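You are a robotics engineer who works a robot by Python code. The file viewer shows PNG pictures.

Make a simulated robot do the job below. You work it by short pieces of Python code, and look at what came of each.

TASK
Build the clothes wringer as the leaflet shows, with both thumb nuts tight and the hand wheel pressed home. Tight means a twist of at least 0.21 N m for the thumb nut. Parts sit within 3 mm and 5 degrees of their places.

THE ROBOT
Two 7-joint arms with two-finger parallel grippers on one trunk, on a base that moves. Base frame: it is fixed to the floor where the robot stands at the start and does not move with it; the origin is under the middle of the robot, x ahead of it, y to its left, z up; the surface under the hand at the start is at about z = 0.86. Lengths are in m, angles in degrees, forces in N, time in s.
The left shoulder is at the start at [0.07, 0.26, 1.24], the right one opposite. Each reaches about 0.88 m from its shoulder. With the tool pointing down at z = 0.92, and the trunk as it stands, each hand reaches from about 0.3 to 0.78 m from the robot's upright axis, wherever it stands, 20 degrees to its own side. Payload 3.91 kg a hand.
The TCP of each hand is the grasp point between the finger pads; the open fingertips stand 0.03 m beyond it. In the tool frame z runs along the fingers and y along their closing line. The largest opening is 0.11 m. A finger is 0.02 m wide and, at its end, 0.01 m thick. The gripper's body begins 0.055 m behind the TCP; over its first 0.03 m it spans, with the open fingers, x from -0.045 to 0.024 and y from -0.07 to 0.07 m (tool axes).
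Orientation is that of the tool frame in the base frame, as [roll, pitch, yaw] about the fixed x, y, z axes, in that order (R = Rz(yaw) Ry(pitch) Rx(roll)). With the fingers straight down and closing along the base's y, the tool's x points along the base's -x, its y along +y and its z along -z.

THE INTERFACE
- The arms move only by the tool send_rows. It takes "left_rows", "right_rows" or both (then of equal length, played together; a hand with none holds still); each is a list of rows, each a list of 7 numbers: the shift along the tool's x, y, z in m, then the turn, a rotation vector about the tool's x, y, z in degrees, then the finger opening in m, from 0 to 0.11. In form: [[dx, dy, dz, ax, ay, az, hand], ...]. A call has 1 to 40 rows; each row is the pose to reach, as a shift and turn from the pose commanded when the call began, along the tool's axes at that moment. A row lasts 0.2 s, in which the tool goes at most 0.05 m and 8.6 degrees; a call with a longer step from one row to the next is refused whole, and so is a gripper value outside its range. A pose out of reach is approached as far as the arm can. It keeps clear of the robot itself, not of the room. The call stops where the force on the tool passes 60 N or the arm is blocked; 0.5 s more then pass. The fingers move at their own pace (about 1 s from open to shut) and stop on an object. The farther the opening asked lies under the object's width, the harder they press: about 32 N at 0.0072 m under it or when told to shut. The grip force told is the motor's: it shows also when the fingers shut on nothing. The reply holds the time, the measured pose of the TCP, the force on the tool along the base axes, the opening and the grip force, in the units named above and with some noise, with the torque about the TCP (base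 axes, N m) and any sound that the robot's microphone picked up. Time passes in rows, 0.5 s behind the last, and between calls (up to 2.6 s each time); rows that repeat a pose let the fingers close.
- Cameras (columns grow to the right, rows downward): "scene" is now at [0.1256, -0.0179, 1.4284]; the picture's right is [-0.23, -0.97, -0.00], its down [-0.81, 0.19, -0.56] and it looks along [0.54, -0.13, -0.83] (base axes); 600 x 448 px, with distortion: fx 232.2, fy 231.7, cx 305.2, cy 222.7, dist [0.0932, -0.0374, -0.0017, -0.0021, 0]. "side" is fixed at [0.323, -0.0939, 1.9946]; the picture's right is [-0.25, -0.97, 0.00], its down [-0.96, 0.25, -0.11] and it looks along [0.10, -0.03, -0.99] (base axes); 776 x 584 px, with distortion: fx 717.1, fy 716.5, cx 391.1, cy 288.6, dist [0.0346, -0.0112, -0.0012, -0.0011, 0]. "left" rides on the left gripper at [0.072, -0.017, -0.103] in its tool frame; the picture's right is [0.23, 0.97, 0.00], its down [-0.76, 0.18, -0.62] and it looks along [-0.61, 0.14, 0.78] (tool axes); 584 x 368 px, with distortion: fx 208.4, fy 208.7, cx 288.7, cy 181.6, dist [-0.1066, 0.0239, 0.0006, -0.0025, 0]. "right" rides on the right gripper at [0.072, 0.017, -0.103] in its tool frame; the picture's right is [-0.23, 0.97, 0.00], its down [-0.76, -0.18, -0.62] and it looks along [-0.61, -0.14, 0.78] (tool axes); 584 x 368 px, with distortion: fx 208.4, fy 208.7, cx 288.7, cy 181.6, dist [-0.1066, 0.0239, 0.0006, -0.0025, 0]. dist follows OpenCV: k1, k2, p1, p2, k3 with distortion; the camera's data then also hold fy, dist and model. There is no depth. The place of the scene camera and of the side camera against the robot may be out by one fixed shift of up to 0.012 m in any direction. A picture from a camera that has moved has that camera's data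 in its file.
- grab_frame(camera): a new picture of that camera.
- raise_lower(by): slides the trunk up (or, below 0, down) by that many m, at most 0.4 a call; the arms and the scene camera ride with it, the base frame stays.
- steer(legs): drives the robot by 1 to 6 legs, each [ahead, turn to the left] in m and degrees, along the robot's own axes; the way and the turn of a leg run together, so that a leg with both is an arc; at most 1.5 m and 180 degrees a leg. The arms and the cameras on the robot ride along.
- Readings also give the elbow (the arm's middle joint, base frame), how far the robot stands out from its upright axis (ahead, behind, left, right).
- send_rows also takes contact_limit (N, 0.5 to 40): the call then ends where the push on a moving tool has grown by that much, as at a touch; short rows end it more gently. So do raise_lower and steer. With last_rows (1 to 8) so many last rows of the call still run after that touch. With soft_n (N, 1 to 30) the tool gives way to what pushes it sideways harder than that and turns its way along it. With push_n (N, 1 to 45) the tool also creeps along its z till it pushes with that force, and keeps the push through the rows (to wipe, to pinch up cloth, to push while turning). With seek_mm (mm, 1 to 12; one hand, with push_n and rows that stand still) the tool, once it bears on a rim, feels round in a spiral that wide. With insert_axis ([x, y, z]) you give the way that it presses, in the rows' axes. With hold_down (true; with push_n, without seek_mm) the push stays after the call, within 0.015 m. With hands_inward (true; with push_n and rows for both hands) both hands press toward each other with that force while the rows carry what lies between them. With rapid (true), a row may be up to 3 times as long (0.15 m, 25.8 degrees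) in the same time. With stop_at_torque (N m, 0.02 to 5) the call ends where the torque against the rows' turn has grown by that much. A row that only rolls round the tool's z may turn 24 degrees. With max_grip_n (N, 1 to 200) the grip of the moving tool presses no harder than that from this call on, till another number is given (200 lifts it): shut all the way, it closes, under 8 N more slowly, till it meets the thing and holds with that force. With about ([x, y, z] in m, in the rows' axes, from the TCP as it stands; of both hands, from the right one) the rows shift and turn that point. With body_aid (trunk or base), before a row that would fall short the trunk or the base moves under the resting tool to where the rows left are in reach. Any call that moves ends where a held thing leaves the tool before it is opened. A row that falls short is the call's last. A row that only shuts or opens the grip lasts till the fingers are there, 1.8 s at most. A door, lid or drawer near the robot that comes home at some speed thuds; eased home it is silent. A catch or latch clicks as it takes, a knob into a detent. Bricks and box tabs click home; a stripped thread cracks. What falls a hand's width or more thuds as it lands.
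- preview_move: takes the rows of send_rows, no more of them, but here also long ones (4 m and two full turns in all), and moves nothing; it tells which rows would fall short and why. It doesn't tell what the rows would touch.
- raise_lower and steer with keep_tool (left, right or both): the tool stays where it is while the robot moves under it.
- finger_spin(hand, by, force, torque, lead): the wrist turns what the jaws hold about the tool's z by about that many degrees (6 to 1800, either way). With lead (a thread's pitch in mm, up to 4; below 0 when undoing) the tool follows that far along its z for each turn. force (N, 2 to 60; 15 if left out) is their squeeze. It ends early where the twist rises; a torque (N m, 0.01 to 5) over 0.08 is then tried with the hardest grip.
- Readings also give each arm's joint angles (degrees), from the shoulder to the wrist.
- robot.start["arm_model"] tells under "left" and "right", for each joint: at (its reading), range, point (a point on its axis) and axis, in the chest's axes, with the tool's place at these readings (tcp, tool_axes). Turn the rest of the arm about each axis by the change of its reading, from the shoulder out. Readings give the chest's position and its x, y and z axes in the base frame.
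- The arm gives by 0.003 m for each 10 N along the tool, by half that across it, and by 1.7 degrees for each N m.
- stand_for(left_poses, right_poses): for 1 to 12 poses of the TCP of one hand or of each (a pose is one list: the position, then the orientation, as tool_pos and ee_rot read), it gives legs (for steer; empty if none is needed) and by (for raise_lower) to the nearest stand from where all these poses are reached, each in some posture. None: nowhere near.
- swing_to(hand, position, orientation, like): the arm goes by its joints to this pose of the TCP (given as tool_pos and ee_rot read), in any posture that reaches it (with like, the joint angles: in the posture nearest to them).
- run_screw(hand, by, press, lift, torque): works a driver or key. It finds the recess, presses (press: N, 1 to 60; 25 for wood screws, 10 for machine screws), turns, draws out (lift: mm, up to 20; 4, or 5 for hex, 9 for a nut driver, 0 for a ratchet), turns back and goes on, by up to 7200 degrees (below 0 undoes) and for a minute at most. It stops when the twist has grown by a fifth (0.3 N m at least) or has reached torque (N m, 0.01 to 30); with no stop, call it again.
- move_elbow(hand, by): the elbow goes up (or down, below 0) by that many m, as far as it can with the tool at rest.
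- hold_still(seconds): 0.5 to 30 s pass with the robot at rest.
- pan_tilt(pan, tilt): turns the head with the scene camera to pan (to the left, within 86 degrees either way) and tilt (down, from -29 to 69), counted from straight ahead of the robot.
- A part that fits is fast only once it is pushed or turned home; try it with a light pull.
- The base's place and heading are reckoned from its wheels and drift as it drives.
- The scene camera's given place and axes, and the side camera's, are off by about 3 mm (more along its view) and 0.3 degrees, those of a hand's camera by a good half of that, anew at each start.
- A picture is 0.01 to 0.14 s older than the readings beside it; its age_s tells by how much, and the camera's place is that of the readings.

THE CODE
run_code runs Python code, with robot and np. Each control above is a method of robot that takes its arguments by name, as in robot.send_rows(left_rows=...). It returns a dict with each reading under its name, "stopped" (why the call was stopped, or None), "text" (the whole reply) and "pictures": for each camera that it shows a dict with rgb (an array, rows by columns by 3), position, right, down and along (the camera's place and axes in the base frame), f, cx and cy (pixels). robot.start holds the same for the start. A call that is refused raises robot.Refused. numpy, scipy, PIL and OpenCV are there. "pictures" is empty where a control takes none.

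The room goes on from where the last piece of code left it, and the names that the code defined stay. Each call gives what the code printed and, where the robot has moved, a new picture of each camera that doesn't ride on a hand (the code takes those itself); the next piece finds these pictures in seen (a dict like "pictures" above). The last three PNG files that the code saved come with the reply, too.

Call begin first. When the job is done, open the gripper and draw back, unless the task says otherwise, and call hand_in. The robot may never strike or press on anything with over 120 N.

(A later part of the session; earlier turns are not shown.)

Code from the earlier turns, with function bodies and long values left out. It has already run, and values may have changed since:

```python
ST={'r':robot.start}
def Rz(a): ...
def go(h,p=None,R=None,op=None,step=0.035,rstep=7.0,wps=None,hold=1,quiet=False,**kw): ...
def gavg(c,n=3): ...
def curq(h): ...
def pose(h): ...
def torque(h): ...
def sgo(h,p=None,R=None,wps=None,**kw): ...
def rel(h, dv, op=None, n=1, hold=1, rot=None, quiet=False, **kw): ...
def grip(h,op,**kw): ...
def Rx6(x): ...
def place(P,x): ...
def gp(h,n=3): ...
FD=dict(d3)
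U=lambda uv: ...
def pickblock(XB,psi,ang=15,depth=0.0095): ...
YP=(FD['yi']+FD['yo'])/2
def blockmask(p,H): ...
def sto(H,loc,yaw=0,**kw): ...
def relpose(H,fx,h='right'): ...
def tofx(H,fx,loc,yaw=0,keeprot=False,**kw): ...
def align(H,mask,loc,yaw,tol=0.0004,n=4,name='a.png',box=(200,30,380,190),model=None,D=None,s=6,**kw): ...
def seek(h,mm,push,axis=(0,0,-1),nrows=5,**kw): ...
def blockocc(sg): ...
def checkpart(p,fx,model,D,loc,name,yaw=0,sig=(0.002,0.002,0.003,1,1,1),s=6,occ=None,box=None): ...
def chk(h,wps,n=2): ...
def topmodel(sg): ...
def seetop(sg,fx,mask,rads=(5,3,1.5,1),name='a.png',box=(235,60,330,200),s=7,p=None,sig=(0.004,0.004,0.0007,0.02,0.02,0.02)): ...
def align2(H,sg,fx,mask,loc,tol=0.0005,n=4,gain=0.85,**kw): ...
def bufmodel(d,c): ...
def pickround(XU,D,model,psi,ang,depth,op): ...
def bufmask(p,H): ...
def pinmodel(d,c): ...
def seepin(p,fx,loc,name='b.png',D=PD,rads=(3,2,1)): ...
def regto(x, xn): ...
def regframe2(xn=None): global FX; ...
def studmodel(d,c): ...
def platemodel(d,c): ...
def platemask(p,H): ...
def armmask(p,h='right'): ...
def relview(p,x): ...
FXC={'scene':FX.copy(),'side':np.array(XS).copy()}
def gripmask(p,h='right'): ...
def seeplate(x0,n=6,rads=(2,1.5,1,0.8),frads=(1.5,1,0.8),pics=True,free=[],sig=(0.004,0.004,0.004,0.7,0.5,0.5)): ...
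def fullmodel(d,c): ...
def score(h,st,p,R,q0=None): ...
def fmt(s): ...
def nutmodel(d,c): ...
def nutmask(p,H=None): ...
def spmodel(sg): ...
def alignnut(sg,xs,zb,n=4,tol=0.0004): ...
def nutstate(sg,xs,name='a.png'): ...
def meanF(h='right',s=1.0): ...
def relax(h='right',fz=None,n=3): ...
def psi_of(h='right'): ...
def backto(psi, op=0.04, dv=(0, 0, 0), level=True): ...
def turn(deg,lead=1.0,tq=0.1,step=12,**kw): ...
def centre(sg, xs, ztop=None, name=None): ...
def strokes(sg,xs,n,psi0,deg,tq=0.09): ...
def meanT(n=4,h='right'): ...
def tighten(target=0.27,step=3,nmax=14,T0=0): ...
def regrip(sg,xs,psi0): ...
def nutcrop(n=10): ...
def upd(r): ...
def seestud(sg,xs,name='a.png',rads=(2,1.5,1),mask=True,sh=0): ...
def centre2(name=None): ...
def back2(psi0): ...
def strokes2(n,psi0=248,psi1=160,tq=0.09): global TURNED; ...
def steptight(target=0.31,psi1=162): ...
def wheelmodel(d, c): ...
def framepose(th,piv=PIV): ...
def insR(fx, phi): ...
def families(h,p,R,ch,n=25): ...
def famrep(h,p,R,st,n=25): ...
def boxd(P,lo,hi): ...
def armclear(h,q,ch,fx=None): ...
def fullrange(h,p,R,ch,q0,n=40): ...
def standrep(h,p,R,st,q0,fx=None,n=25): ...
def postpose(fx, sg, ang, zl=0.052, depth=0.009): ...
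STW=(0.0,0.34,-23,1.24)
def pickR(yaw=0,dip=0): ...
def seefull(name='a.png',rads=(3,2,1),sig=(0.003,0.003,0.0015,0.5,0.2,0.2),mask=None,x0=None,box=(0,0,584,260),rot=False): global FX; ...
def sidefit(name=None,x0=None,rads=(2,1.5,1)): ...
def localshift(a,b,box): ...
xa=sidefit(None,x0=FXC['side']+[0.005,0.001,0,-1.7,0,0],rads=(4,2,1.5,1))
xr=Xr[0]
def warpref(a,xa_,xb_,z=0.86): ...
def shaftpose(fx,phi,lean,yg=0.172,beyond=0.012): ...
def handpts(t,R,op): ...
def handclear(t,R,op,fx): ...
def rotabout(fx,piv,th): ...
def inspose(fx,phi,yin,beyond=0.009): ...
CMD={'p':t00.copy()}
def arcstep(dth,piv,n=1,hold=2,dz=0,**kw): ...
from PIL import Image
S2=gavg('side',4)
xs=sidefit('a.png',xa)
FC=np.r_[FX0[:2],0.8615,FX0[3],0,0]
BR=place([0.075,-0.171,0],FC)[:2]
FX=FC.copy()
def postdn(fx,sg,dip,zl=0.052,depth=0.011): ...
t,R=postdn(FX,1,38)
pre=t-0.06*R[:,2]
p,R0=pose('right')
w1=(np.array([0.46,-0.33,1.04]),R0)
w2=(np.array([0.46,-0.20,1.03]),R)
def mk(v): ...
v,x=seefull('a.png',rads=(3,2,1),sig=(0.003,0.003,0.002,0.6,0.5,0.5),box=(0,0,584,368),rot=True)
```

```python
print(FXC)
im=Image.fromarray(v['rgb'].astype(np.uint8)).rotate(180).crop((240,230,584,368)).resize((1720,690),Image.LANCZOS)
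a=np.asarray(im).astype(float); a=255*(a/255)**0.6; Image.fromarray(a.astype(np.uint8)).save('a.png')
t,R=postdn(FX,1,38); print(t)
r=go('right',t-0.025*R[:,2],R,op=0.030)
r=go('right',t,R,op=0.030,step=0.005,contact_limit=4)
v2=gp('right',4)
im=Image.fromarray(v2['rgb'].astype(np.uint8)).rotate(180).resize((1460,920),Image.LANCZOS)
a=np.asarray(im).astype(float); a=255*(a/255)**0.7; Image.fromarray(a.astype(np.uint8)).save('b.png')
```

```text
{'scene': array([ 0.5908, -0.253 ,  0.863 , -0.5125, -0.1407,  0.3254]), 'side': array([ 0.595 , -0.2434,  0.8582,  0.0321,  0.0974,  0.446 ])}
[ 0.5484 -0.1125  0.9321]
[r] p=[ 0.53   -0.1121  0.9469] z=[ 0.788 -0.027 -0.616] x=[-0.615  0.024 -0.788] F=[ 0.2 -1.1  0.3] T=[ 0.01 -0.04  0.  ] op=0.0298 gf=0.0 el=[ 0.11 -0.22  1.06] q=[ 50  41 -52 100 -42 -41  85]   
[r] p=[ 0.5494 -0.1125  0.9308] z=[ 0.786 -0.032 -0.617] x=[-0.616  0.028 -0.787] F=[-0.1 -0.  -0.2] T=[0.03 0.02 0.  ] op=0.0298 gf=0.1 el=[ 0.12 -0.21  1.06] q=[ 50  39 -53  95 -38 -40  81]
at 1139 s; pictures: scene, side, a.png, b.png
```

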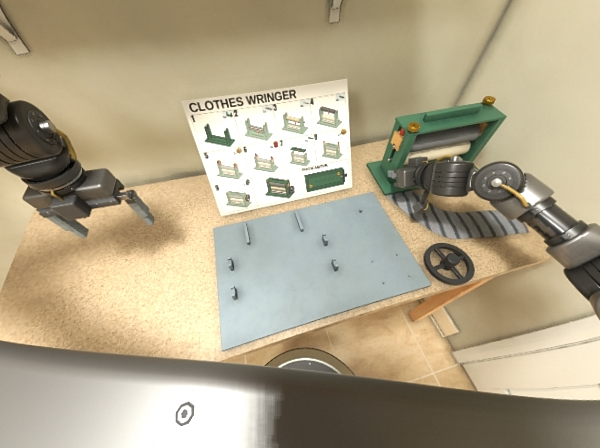

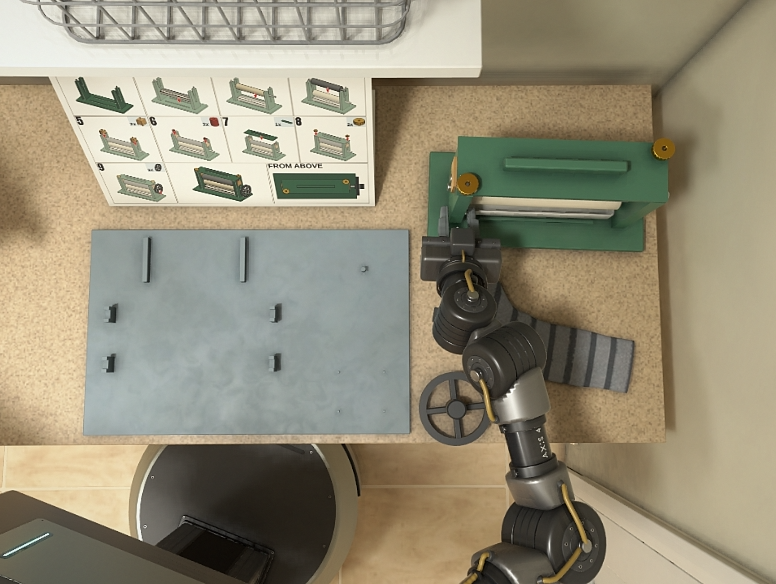

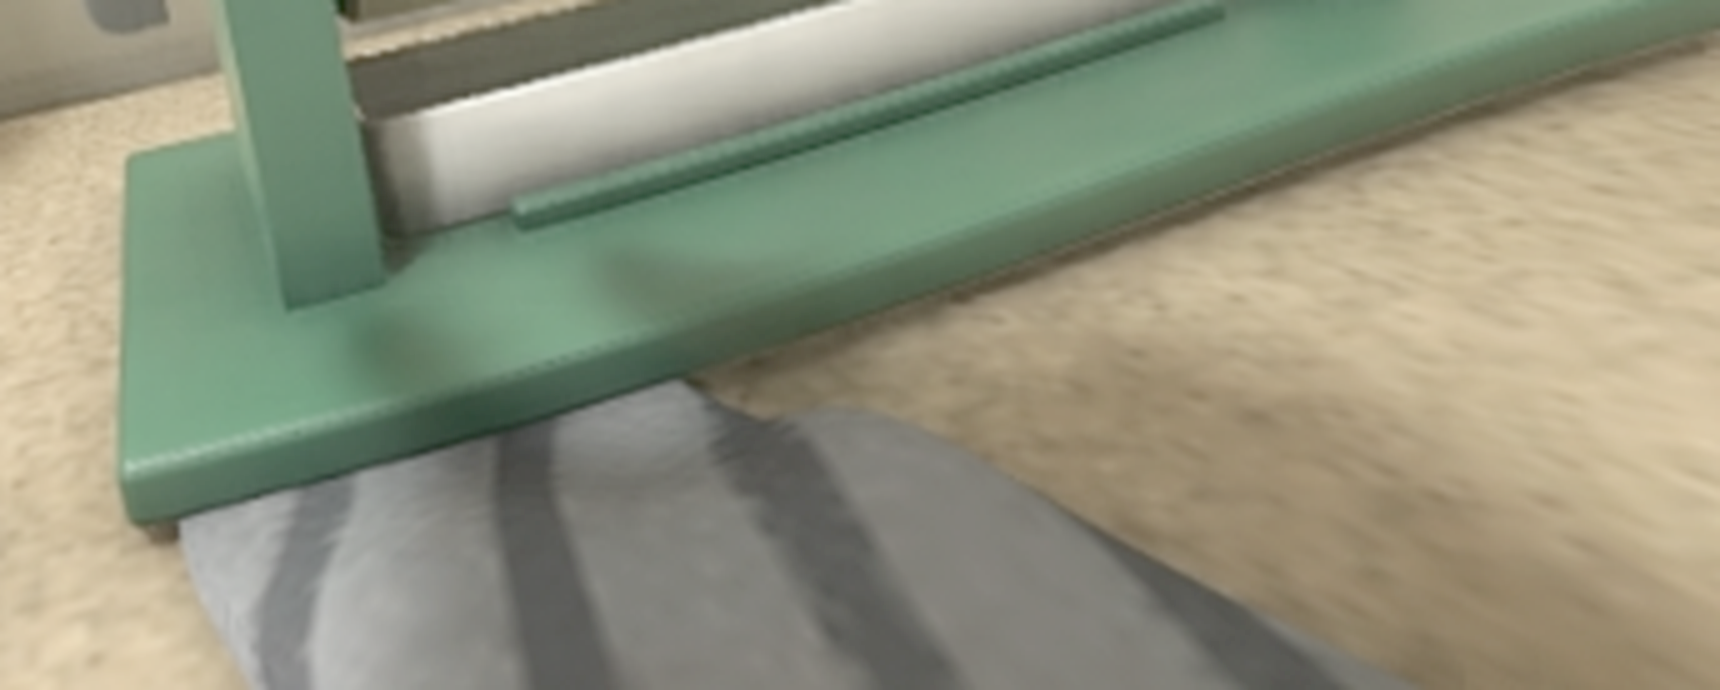

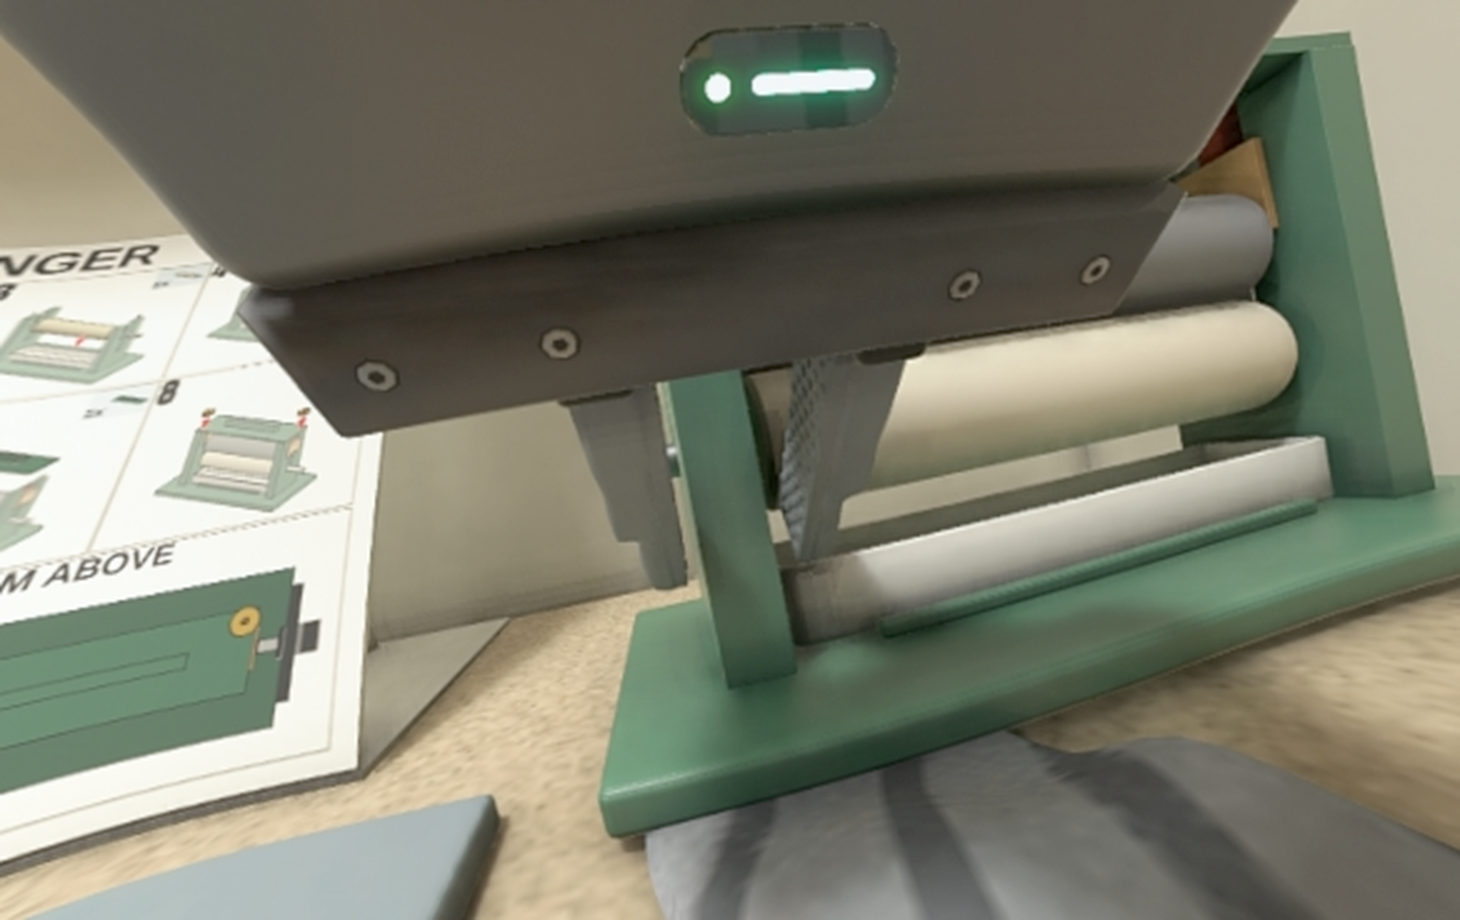

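```python
rel('right',[-0.0005,0,0.002],hold=1,quiet=True)
grip('right',0.0); print(np.round(meanF(),1))
relax('right',fz=0.0,n=2)
SA=gavg('side',3)
t00=pose('right')[0].copy(); CMD['p']=t00.copy(); print(t00)
BR=place([0.075,-0.171,0],FX)[:2]
def st(): 
    F=meanF('right',0.6); p,R=pose('right'); print('F',np.round(F,1),'T',np.round(torque('right'),2),'dp',np.round((p-t00)*1000,1),'cmd',np.round((CMD['p']-t00)*1000,1),'op',ST['r']['right_opening'])
    return F
# side preload toward -Y
rel('right',[0,-0.003,0],hold=1,quiet=True); CMD['p']+=np.array([0,-0.003,0]); st()
for i in range(4):
    arcstep(-0.6,BR); F=st()
    if F[0]>27: break
```

```text
[r] p=[ 0.5485 -0.1111  0.9331] z=[ 0.786 -0.031 -0.617] x=[-0.616  0.027 -0.787] F=[-0.6  3.1  0.7] T=[ 0.03 -0.02  0.03] op=0.0199 gf=32.4 el=[ 0.12 -0.22  1.06] q=[ 50  39 -53  95 -39 -40  81]   
[-0.4  2.7  0. ]
F [ 0.05  2.69 -0.04]
F [ 0.28  2.48 -0.33]
[ 0.5485 -0.1111  0.9331]
F [-1.3  6.3 -0. ] T [-0.01 -0.04 -0.07] dp [0. 0. 0.] cmd [ 0. -3.  0.] op 0.0199
F [5.7 9.2 0.4] T [-0.07  0.04 -0.31] dp [-0.2 -0.1  0. ] cmd [-3.2 -4.2  0. ] op 0.0199
F [11.6 10.4 -0. ] T [ 0.02  0.12 -0.37] dp [-0.5 -0.5 -0.5] cmd [-6.3 -5.5  0. ] op 0.0199
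F [ 8.5 10.1  0. ] T [ 0.18 -0.03 -0.11] dp [-5.8 -2.7 -0.2] cmd [-9.5 -6.8  0. ] op 0.0199
F [13.9 12.1  0.1] T [-0.03 -0.05 -0.37] dp [-6.1 -2.8 -0.2] cmd [-12.6  -8.1   0. ] op 0.0199
at 1151 s; pictures: scene, side
```

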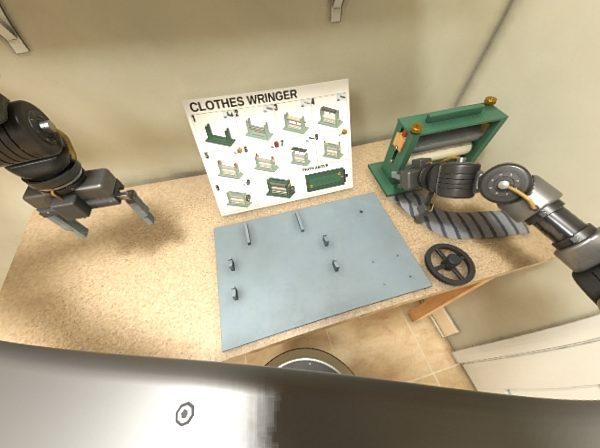

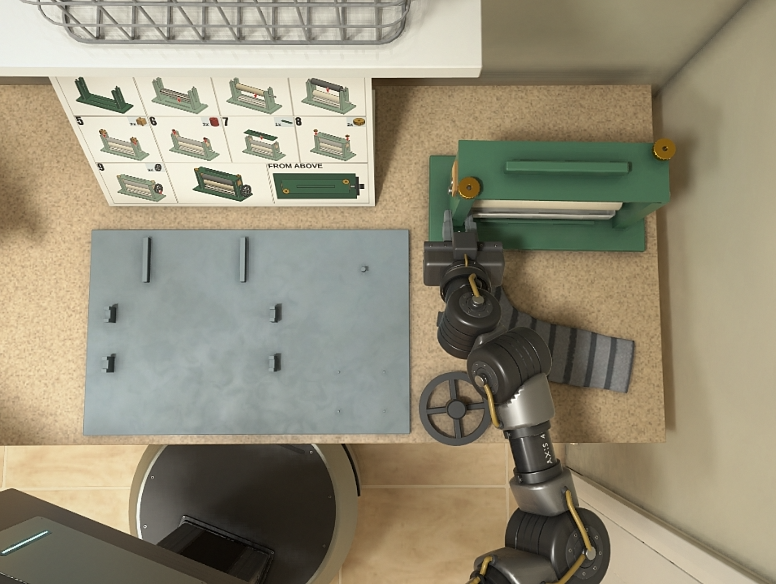

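```python
SB=gavg('side',3)
BX=dict(nutL=(452,170,484,200),nutR=(650,135,680,163),rib=(498,152,540,178),baseBL=(422,146,450,170),baseFR=(620,232,652,258),baseF=(520,238,580,256),sockmid=(560,325,600,392),sockcuff=(600,330,640,398))
for nm,b in BX.items(): print(nm,localshift(SA,SB,b))
xb=sidefit(None,xs); print(np.round(xb,4),np.round(xs,4),np.round(xr,4))
def pivot(a,b):
    A=Rz(b[3]-a[3])[:2,:2]; return np.linalg.solve(np.eye(2)-A,b[:2]-A@a[:2])
print('pivot',pivot(xs,xb),'BR',BR)
```

```text
nutL [1.33 3.92]
nutR [0.59 0.47]
rib [0.75 2.9 ]
baseBL [-0.02  3.56]
baseFR [ 1.1  -0.04]
baseF [1.52 1.35]
sockmid [0.09 0.03]
sockcuff [0.05 0.04]
[ 0.5967 -0.2417  0.8583 -1.414   0.112   0.4438] [ 0.5995 -0.2413  0.8583 -2.1146  0.1062  0.427 ] [ 0.5947 -0.2433  0.8582 -0.0953  0.0979  0.4475]
pivot [ 0.6348 -0.4699] BR [ 0.664  -0.4177]
at 1151 s; pictures: none, as the robot has not moved
```

```python
v3=gp('right',4)
def bright(v,box,s,name,g=0.7,rot=180):
    im=Image.fromarray(v['rgb'].astype(np.uint8)).rotate(rot).crop(box); im=im.resize((int(im.width*s),int(im.height*s)),Image.LANCZOS)
    a=np.asarray(im).astype(float); Image.fromarray((255*(a/255)**g).astype(np.uint8)).save(name)
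bright(v2,(200,220,584,368),4,'a.png'); bright(v3,(200,220,584,368),4,'b.png')
print(robot.start['pictures'].keys())
s0=robot.start['pictures']['side']
im=Image.new('RGB',(1560,780))
for i,s in enumerate((s0,S2)):
    im.paste(Image.fromarray(s['rgb'].astype(np.uint8)).crop((400,170,660,430)).resize((780,780),Image.LANCZOS),(780*i,0))
im.save('c.png')
```

```text
dict_keys(['scene', 'right', 'left', 'side'])
at 1151 s; pictures: a.png, b.png, c.png
```

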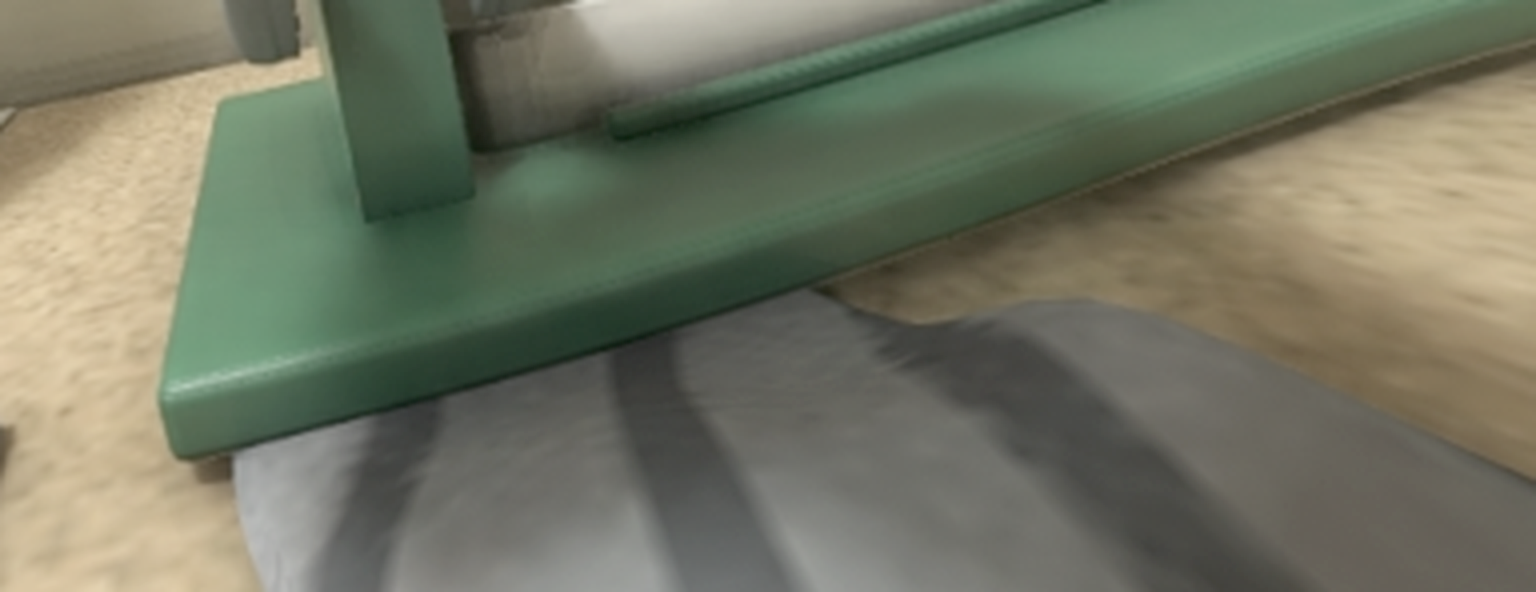

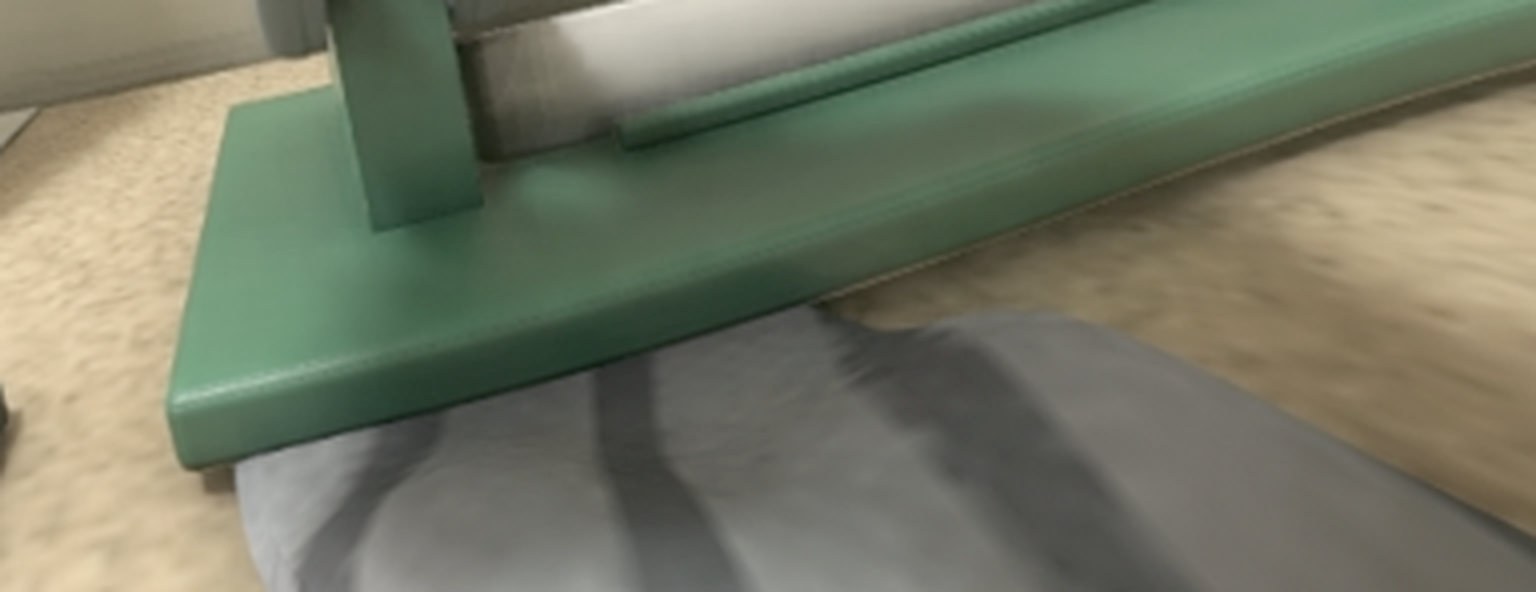

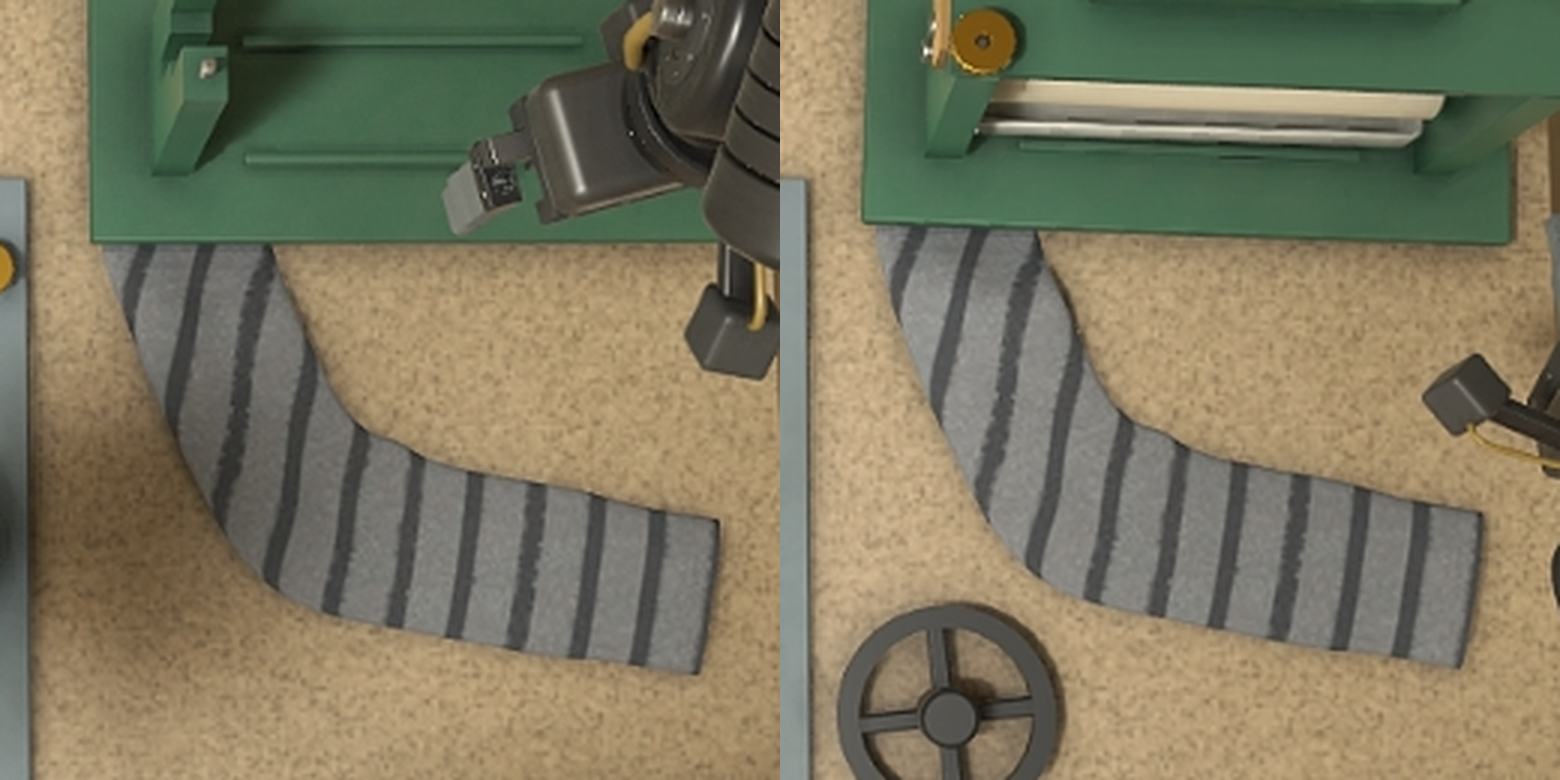

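```python
p,R=pose('right'); d=p-CMD['p']; print(np.round(d*1000,1))
rel('right',d*0.95,n=2,hold=1,quiet=True); print(np.round(meanF(),1))
grip('right',0.030)
p,R=pose('right'); rel('right',-0.035*R[:,2]+np.array([0,0,0]),n=3,hold=1,contact_limit=6)
grip('right',0.0)
x0=rotabout(FX,BR,-0.8)
v,x=seefull('a.png',rads=(4,2,1),sig=(0.004,0.004,0.002,1,0.5,0.5),x0=x0,box=(0,0,584,368),rot=True)
xb=sidefit(None,xb); print(np.round(xb,4)); print(pivot(xr,xa))
```

```text
[ 6.5  5.3 -0.2]
[ 3.5  5.5 -0. ]
[r] p=[ 0.5429 -0.1158  0.9329] z=[ 0.79  -0.009 -0.613] x=[-0.613  0.009 -0.79 ] F=[-0.1 -0.7  0.8] T=[-0.03 -0.01 -0.04] op=0.0301 gf=0.0 el=[ 0.12 -0.22  1.06] q=[ 49  40 -53  96 -38 -38  80]   
[r] p=[ 0.5137 -0.115   0.9561] z=[ 0.789 -0.006 -0.614] x=[-0.614 -0.003 -0.789] F=[ 0.4 -0.7 -0.5] T=[ 0.01 -0.01  0.03] op=0.0301 gf=0.0 el=[ 0.1  -0.23  1.07] q=[ 49  44 -51 103 -44 -40  86]   
[r] p=[ 0.5138 -0.115   0.9558] z=[ 0.789 -0.006 -0.614] x=[-0.614 -0.003 -0.789] F=[-0.3 -0.2 -0.2] T=[-0.04 -0.01  0.  ] op=0.0001 gf=25.3 el=[ 0.1  -0.23  1.07] q=[ 49  44 -51 103 -44 -40  86]   
{} n [326] mad 0.18 [[ 0.5941 -0.2449  0.8619 -1.4217 -0.4763  0.3128]]
[ 0.5968 -0.2425  0.8584 -1.1271  0.1104  0.4403]
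[ 0.6575 -0.4017]
at 1157 s; pictures: scene, side, a.png
```

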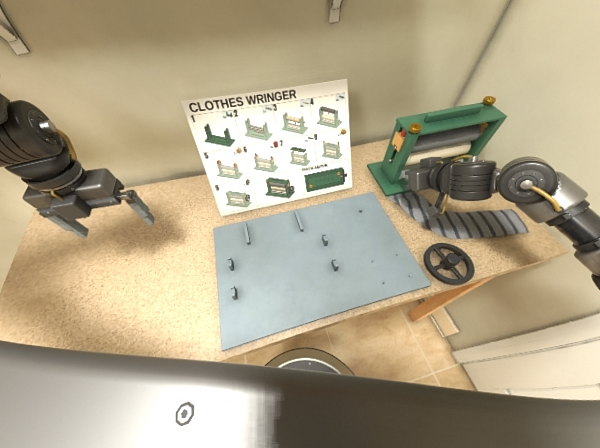

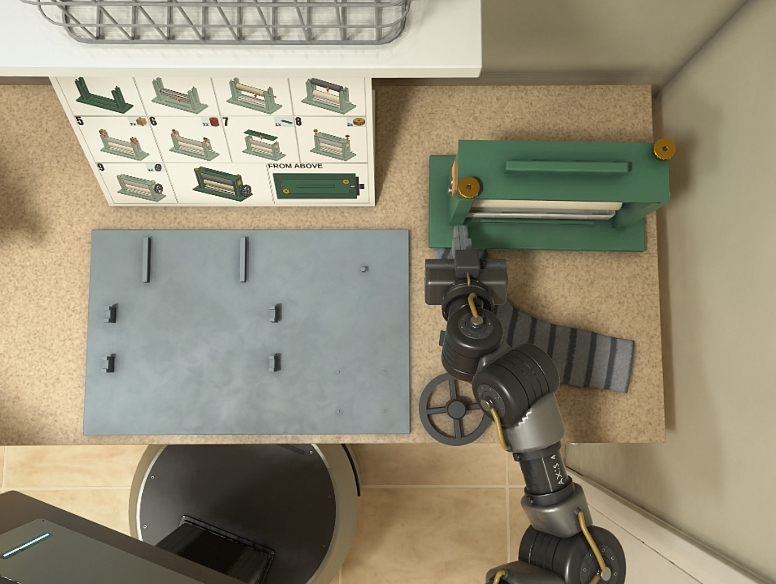

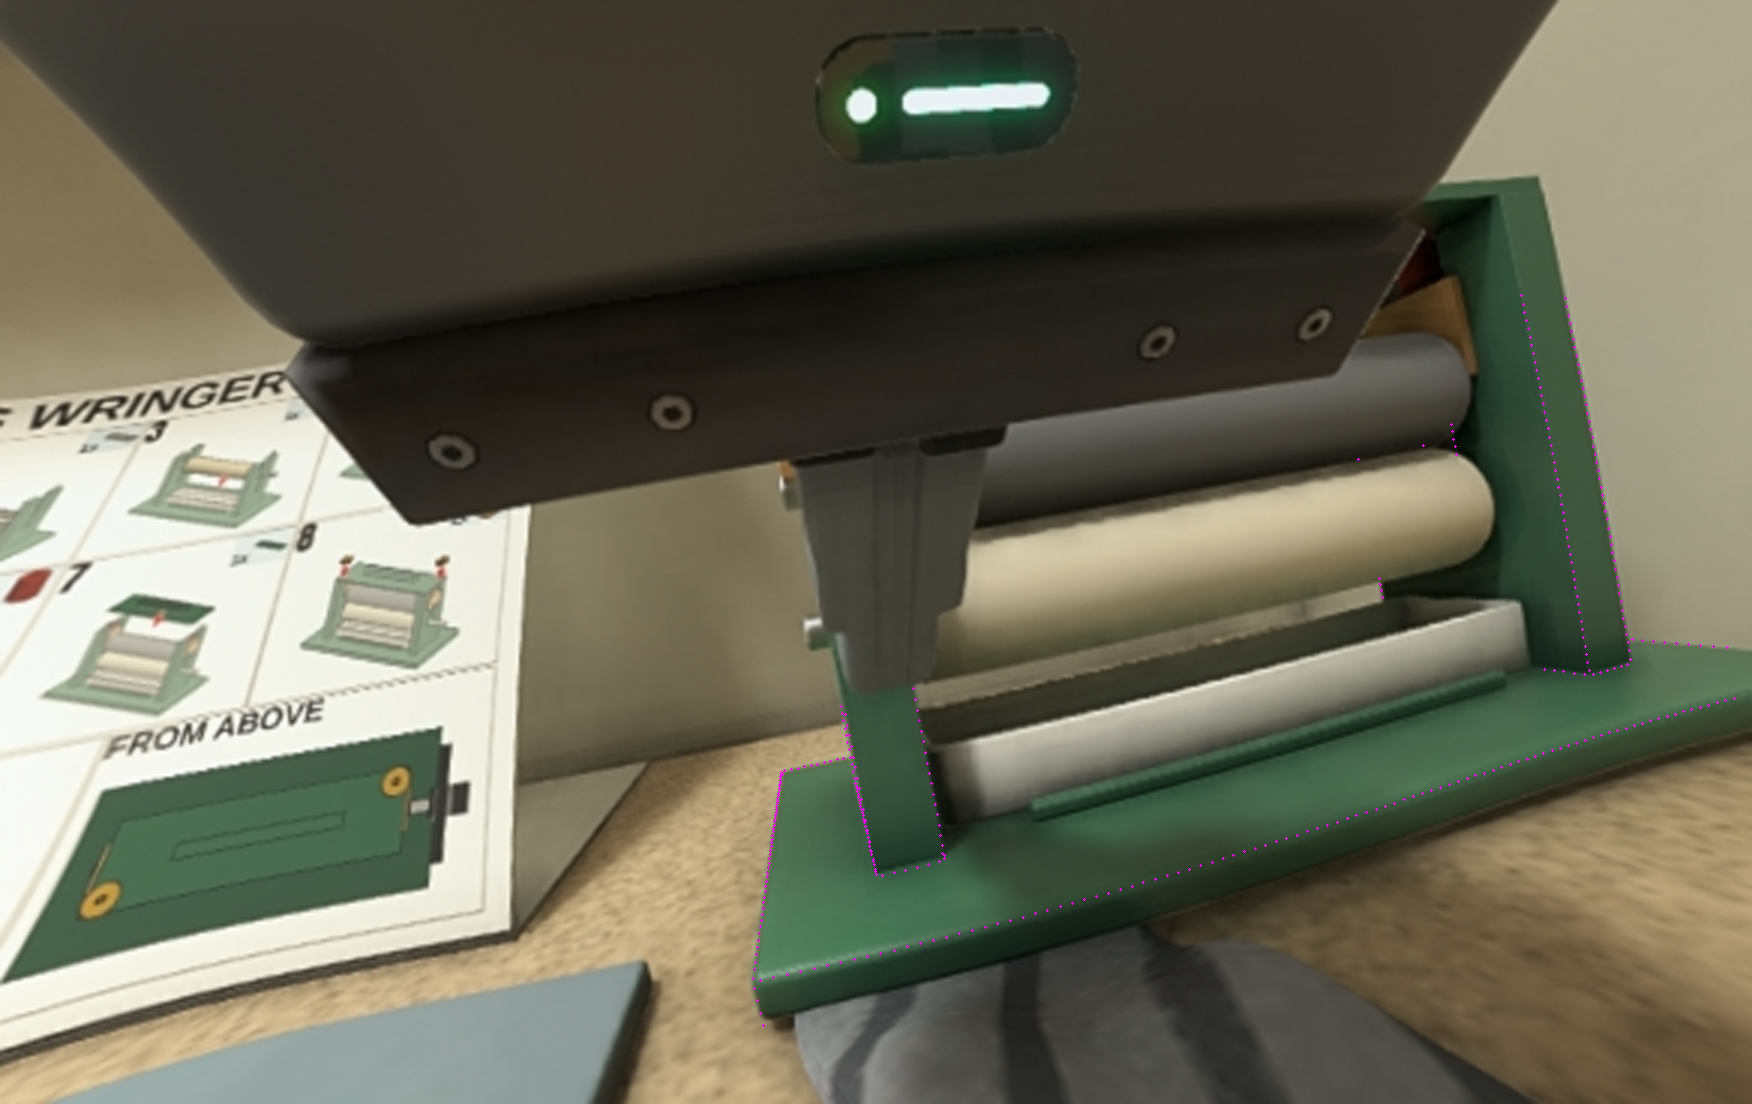

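```python
FX[1]+=0.0022
t,R=postdn(FX,1,38,0.047,-0.012)
r=go('right',t,R,step=0.01)
r=rel('right',Rx6(FX)@np.array([0.012,0,0]),n=6,hold=0,contact_limit=3)
print(np.round(meanF(),1))
t00=pose('right')[0].copy(); CMD['p']=t00.copy()
BR=place([0.066,-0.163,0],FX)[:2]; print(BR)
for i in range(6):
    arcstep(1.0,BR); F=st()
    if abs(F[0])>42: break
xb=sidefit('a.png',rotabout(xb,BR,3.5),rads=(6,3,1.5,1)); print(np.round(xb,4))
```

```text
[r] p=[ 0.5231 -0.1109  0.9262] z=[ 0.788 -0.018 -0.616] x=[-0.615  0.015 -0.788] F=[-0.2 -0.5  0.1] T=[-0.03 -0.02  0.  ] op=0.0001 gf=24.9 el=[ 0.1  -0.22  1.05] q=[ 46  42 -52 100 -38 -40  81]   
[r] p=[ 0.5279 -0.111   0.9263] z=[ 0.789 -0.022 -0.614] x=[-0.614  0.017 -0.789] F=[-1.5 -0.2  0.2] T=[ 0.02  0.01 -0.01] op=0.0001 gf=25.3 el=[ 0.1  -0.22  1.05] q=[ 47  41 -52  99 -38 -40  80]  STOP:stopped in row 5 (right hand): the force on the tool changed by as much as was asked; the commanded pose now l 
[-1.2 -0.1  0.2]
[ 0.6561 -0.4073]
F [-10.5  -2.8   0.6] T [ 0.    0.07 -0.06] dp [-0.5  0.8 -0.3] cmd [5.2 2.2 0. ] op 0.0001
F [-21.1  -3.6   1.1] T [-0.05  0.19 -0.12] dp [-0.   1.2  1.3] cmd [10.4  4.3  0. ] op 0.0001
F [-34.5  -6.    1.9] T [-0.04  0.35 -0.24] dp [0.5 2.1 1.1] cmd [15.7  6.3  0. ] op 0.0001
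F [-13.9  -0.8   0.9] T [-0.02  0.11 -0.05] dp [15.3  6.4  2. ] cmd [21.   8.2  0. ] op 0.0001
F [-24.7  -2.7   1.7] T [-0.03  0.22 -0.12] dp [15.1  7.8  0.9] cmd [26.3 10.   0. ] op 0.0001
F [-34.6  -3.3   1.9] T [-0.03  0.31 -0.17] dp [15.5  8.4  1.1] cmd [31.7 11.8  0. ] op 0.0001
[ 0.6064 -0.2395  0.8585 -4.418  -0.0111  0.06  ]
at 1170 s; pictures: scene, side, a.png
```

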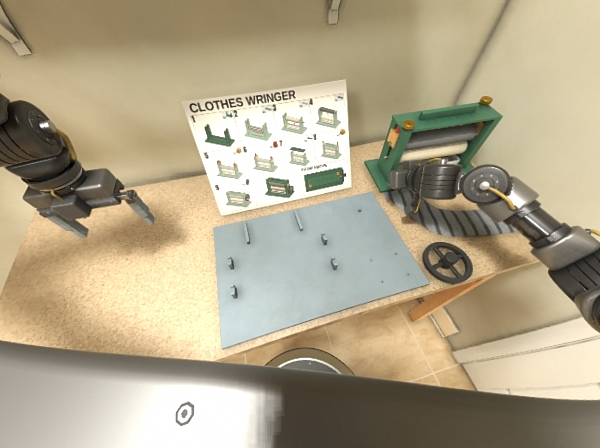

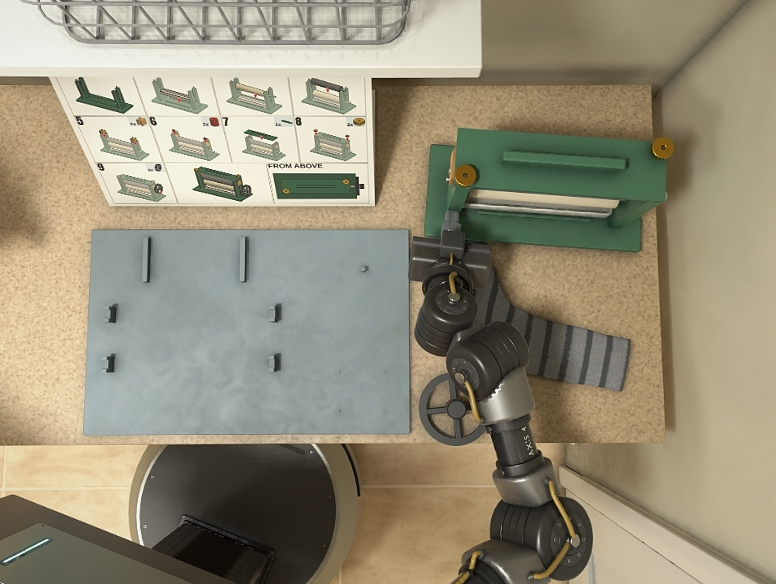

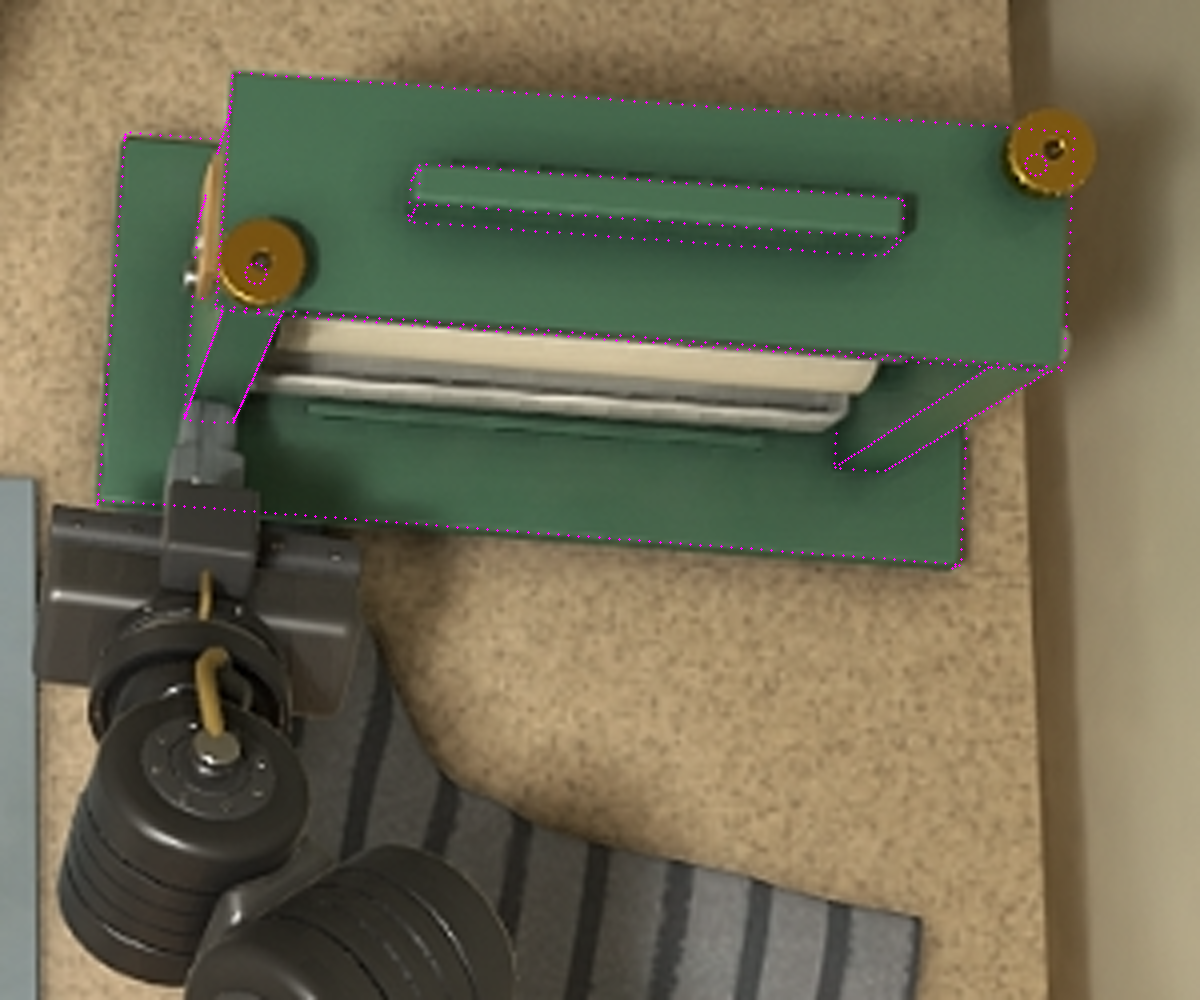

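```python
arcstep(5.0,BR,n=8); F=st()
xb=sidefit('a.png',rotabout(xb,BR,5.5),rads=(8,4,2,1)); print(np.round(xb,4))
```

```text
F [-12.9   1.3  -0.7] T [ 0.03  0.19 -0.05] dp [51.9 18.8  0.8] cmd [58.9 19.   0. ] op 0.0001
[  0.6259  -0.2333   0.8587 -11.8474   0.0036   0.0634]
at 1173 s; pictures: scene, side, a.png
```

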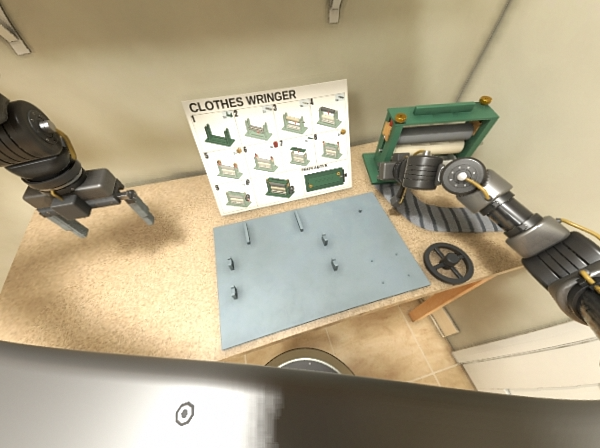

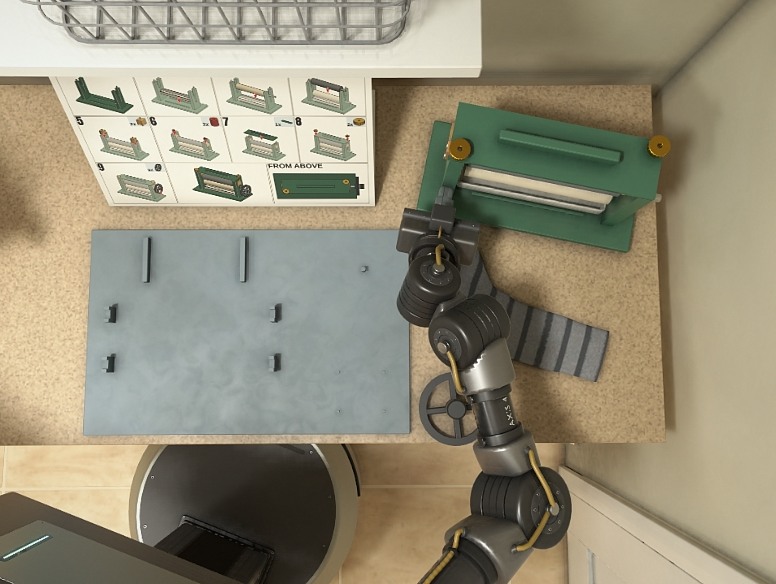

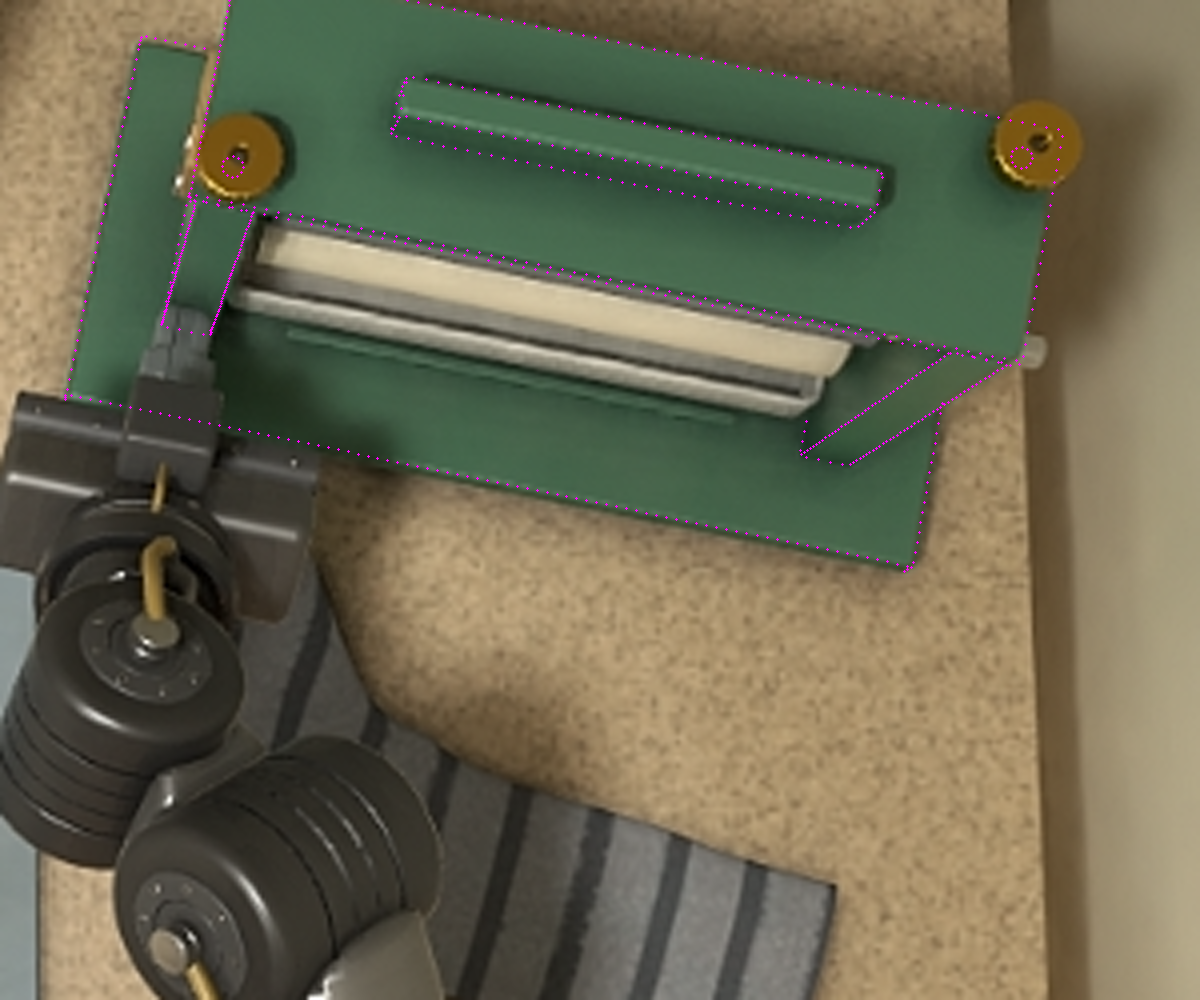

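```python
p,R=pose('right')
rel('right',Rz(-12)@np.array([-0.018,0,0.0]),n=3,hold=0,quiet=True)
rel('right',Rz(-12)@np.array([-0.035,-0.02,0.035]),n=3,hold=1,op=0.05)
x0=np.r_[xb[:2]+[-0.002,-0.001],0.8618,xb[3],0,0]
v,x=seefull('a.png',rads=(5,3,2,1),sig=(0.004,0.004,0.002,1,0.5,0.5),x0=x0,box=(0,0,584,368),rot=True)
S3=gavg('side',3); xb=sidefit(None,np.r_[xb[:4],0.1,0.43]); print(np.round(xb,4))
for phi in (12,18,24):
    t,R=inspose(FX,phi,0.182); print(phi,handclear(t,R,0.03,FX)); print('   ',standrep('right',t,R,STW,[60,37,-58,34,-13,13,150],FX))
```

```text
[r] p=[ 0.5311 -0.1004  0.961 ] z=[ 0.768 -0.163 -0.62 ] x=[-0.605  0.135 -0.785] F=[-0.7 -0.6 -0.1] T=[ 0.02  0.01 -0.03] op=0.0503 gf=0.2 el=[ 0.13 -0.2   1.05] q=[ 49  36 -46 103 -51 -56  96]   
{} n [389] mad 0.19 [[  0.6217  -0.2355   0.8616 -11.6892  -0.4762   0.1818]]
[  0.6249  -0.2329   0.8587 -11.5659   0.1052   0.4205]
12 {'finger': (0.035, 0.046, 0.05), 'tip': (0.032, 0.049, 0.053), 'body': (0.013, 0.026, 0.028), 'body2': (0.015, 0.051, 0.044), 'cam': (0.102, 0.046, 0.093)}
    q [ 58  36 -56  31  -7  19 149] m 28 el [ 0.14 -0.22  1.08] best {'wall': 0.021, 'table': 0.058, 'shelf': 0.488, 'frame': 0.061} worst {'wall': 0.021, 'table': 0.057, 'shelf': 0.421, 'frame': 0.061} j7 [104. 170.]
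18 {'finger': (0.035, 0.048, 0.053), 'tip': (0.032, 0.049, 0.053), 'body': (0.012, 0.034, 0.037), 'body2': (0.013, 0.049, 0.056), 'cam': (0.101, 0.039, 0.103)}
    q [ 62  38 -64  33 -11  15 155] m 31 el [ 0.14 -0.23  1.1 ] best {'wall': 0.021, 'table': 0.071, 'shelf': 0.478, 'frame': 0.058} worst {'wall': 0.021, 'table': 0.071, 'shelf': 0.444, 'frame': 0.058} j7 [ 94. 170.]
24 {'finger': (0.034, 0.051, 0.057), 'tip': (0.031, 0.049, 0.053), 'body': (0.01, 0.043, 0.047), 'body2': (0.011, 0.041, 0.069), 'cam': (0.099, 0.031, 0.113)}
    q [ 66  38 -67  32 -18  13 155] m 30 el [ 0.15 -0.23  1.12] best {'wall': 0.02, 'table': 0.084, 'shelf': 0.457, 'frame': 0.054} worst {'wall': 0.02, 'table': 0.083, 'shelf': 0.419, 'frame': 0.054} j7 [ 30. 169.]
at 1175 s; pictures: scene, side, a.png
```

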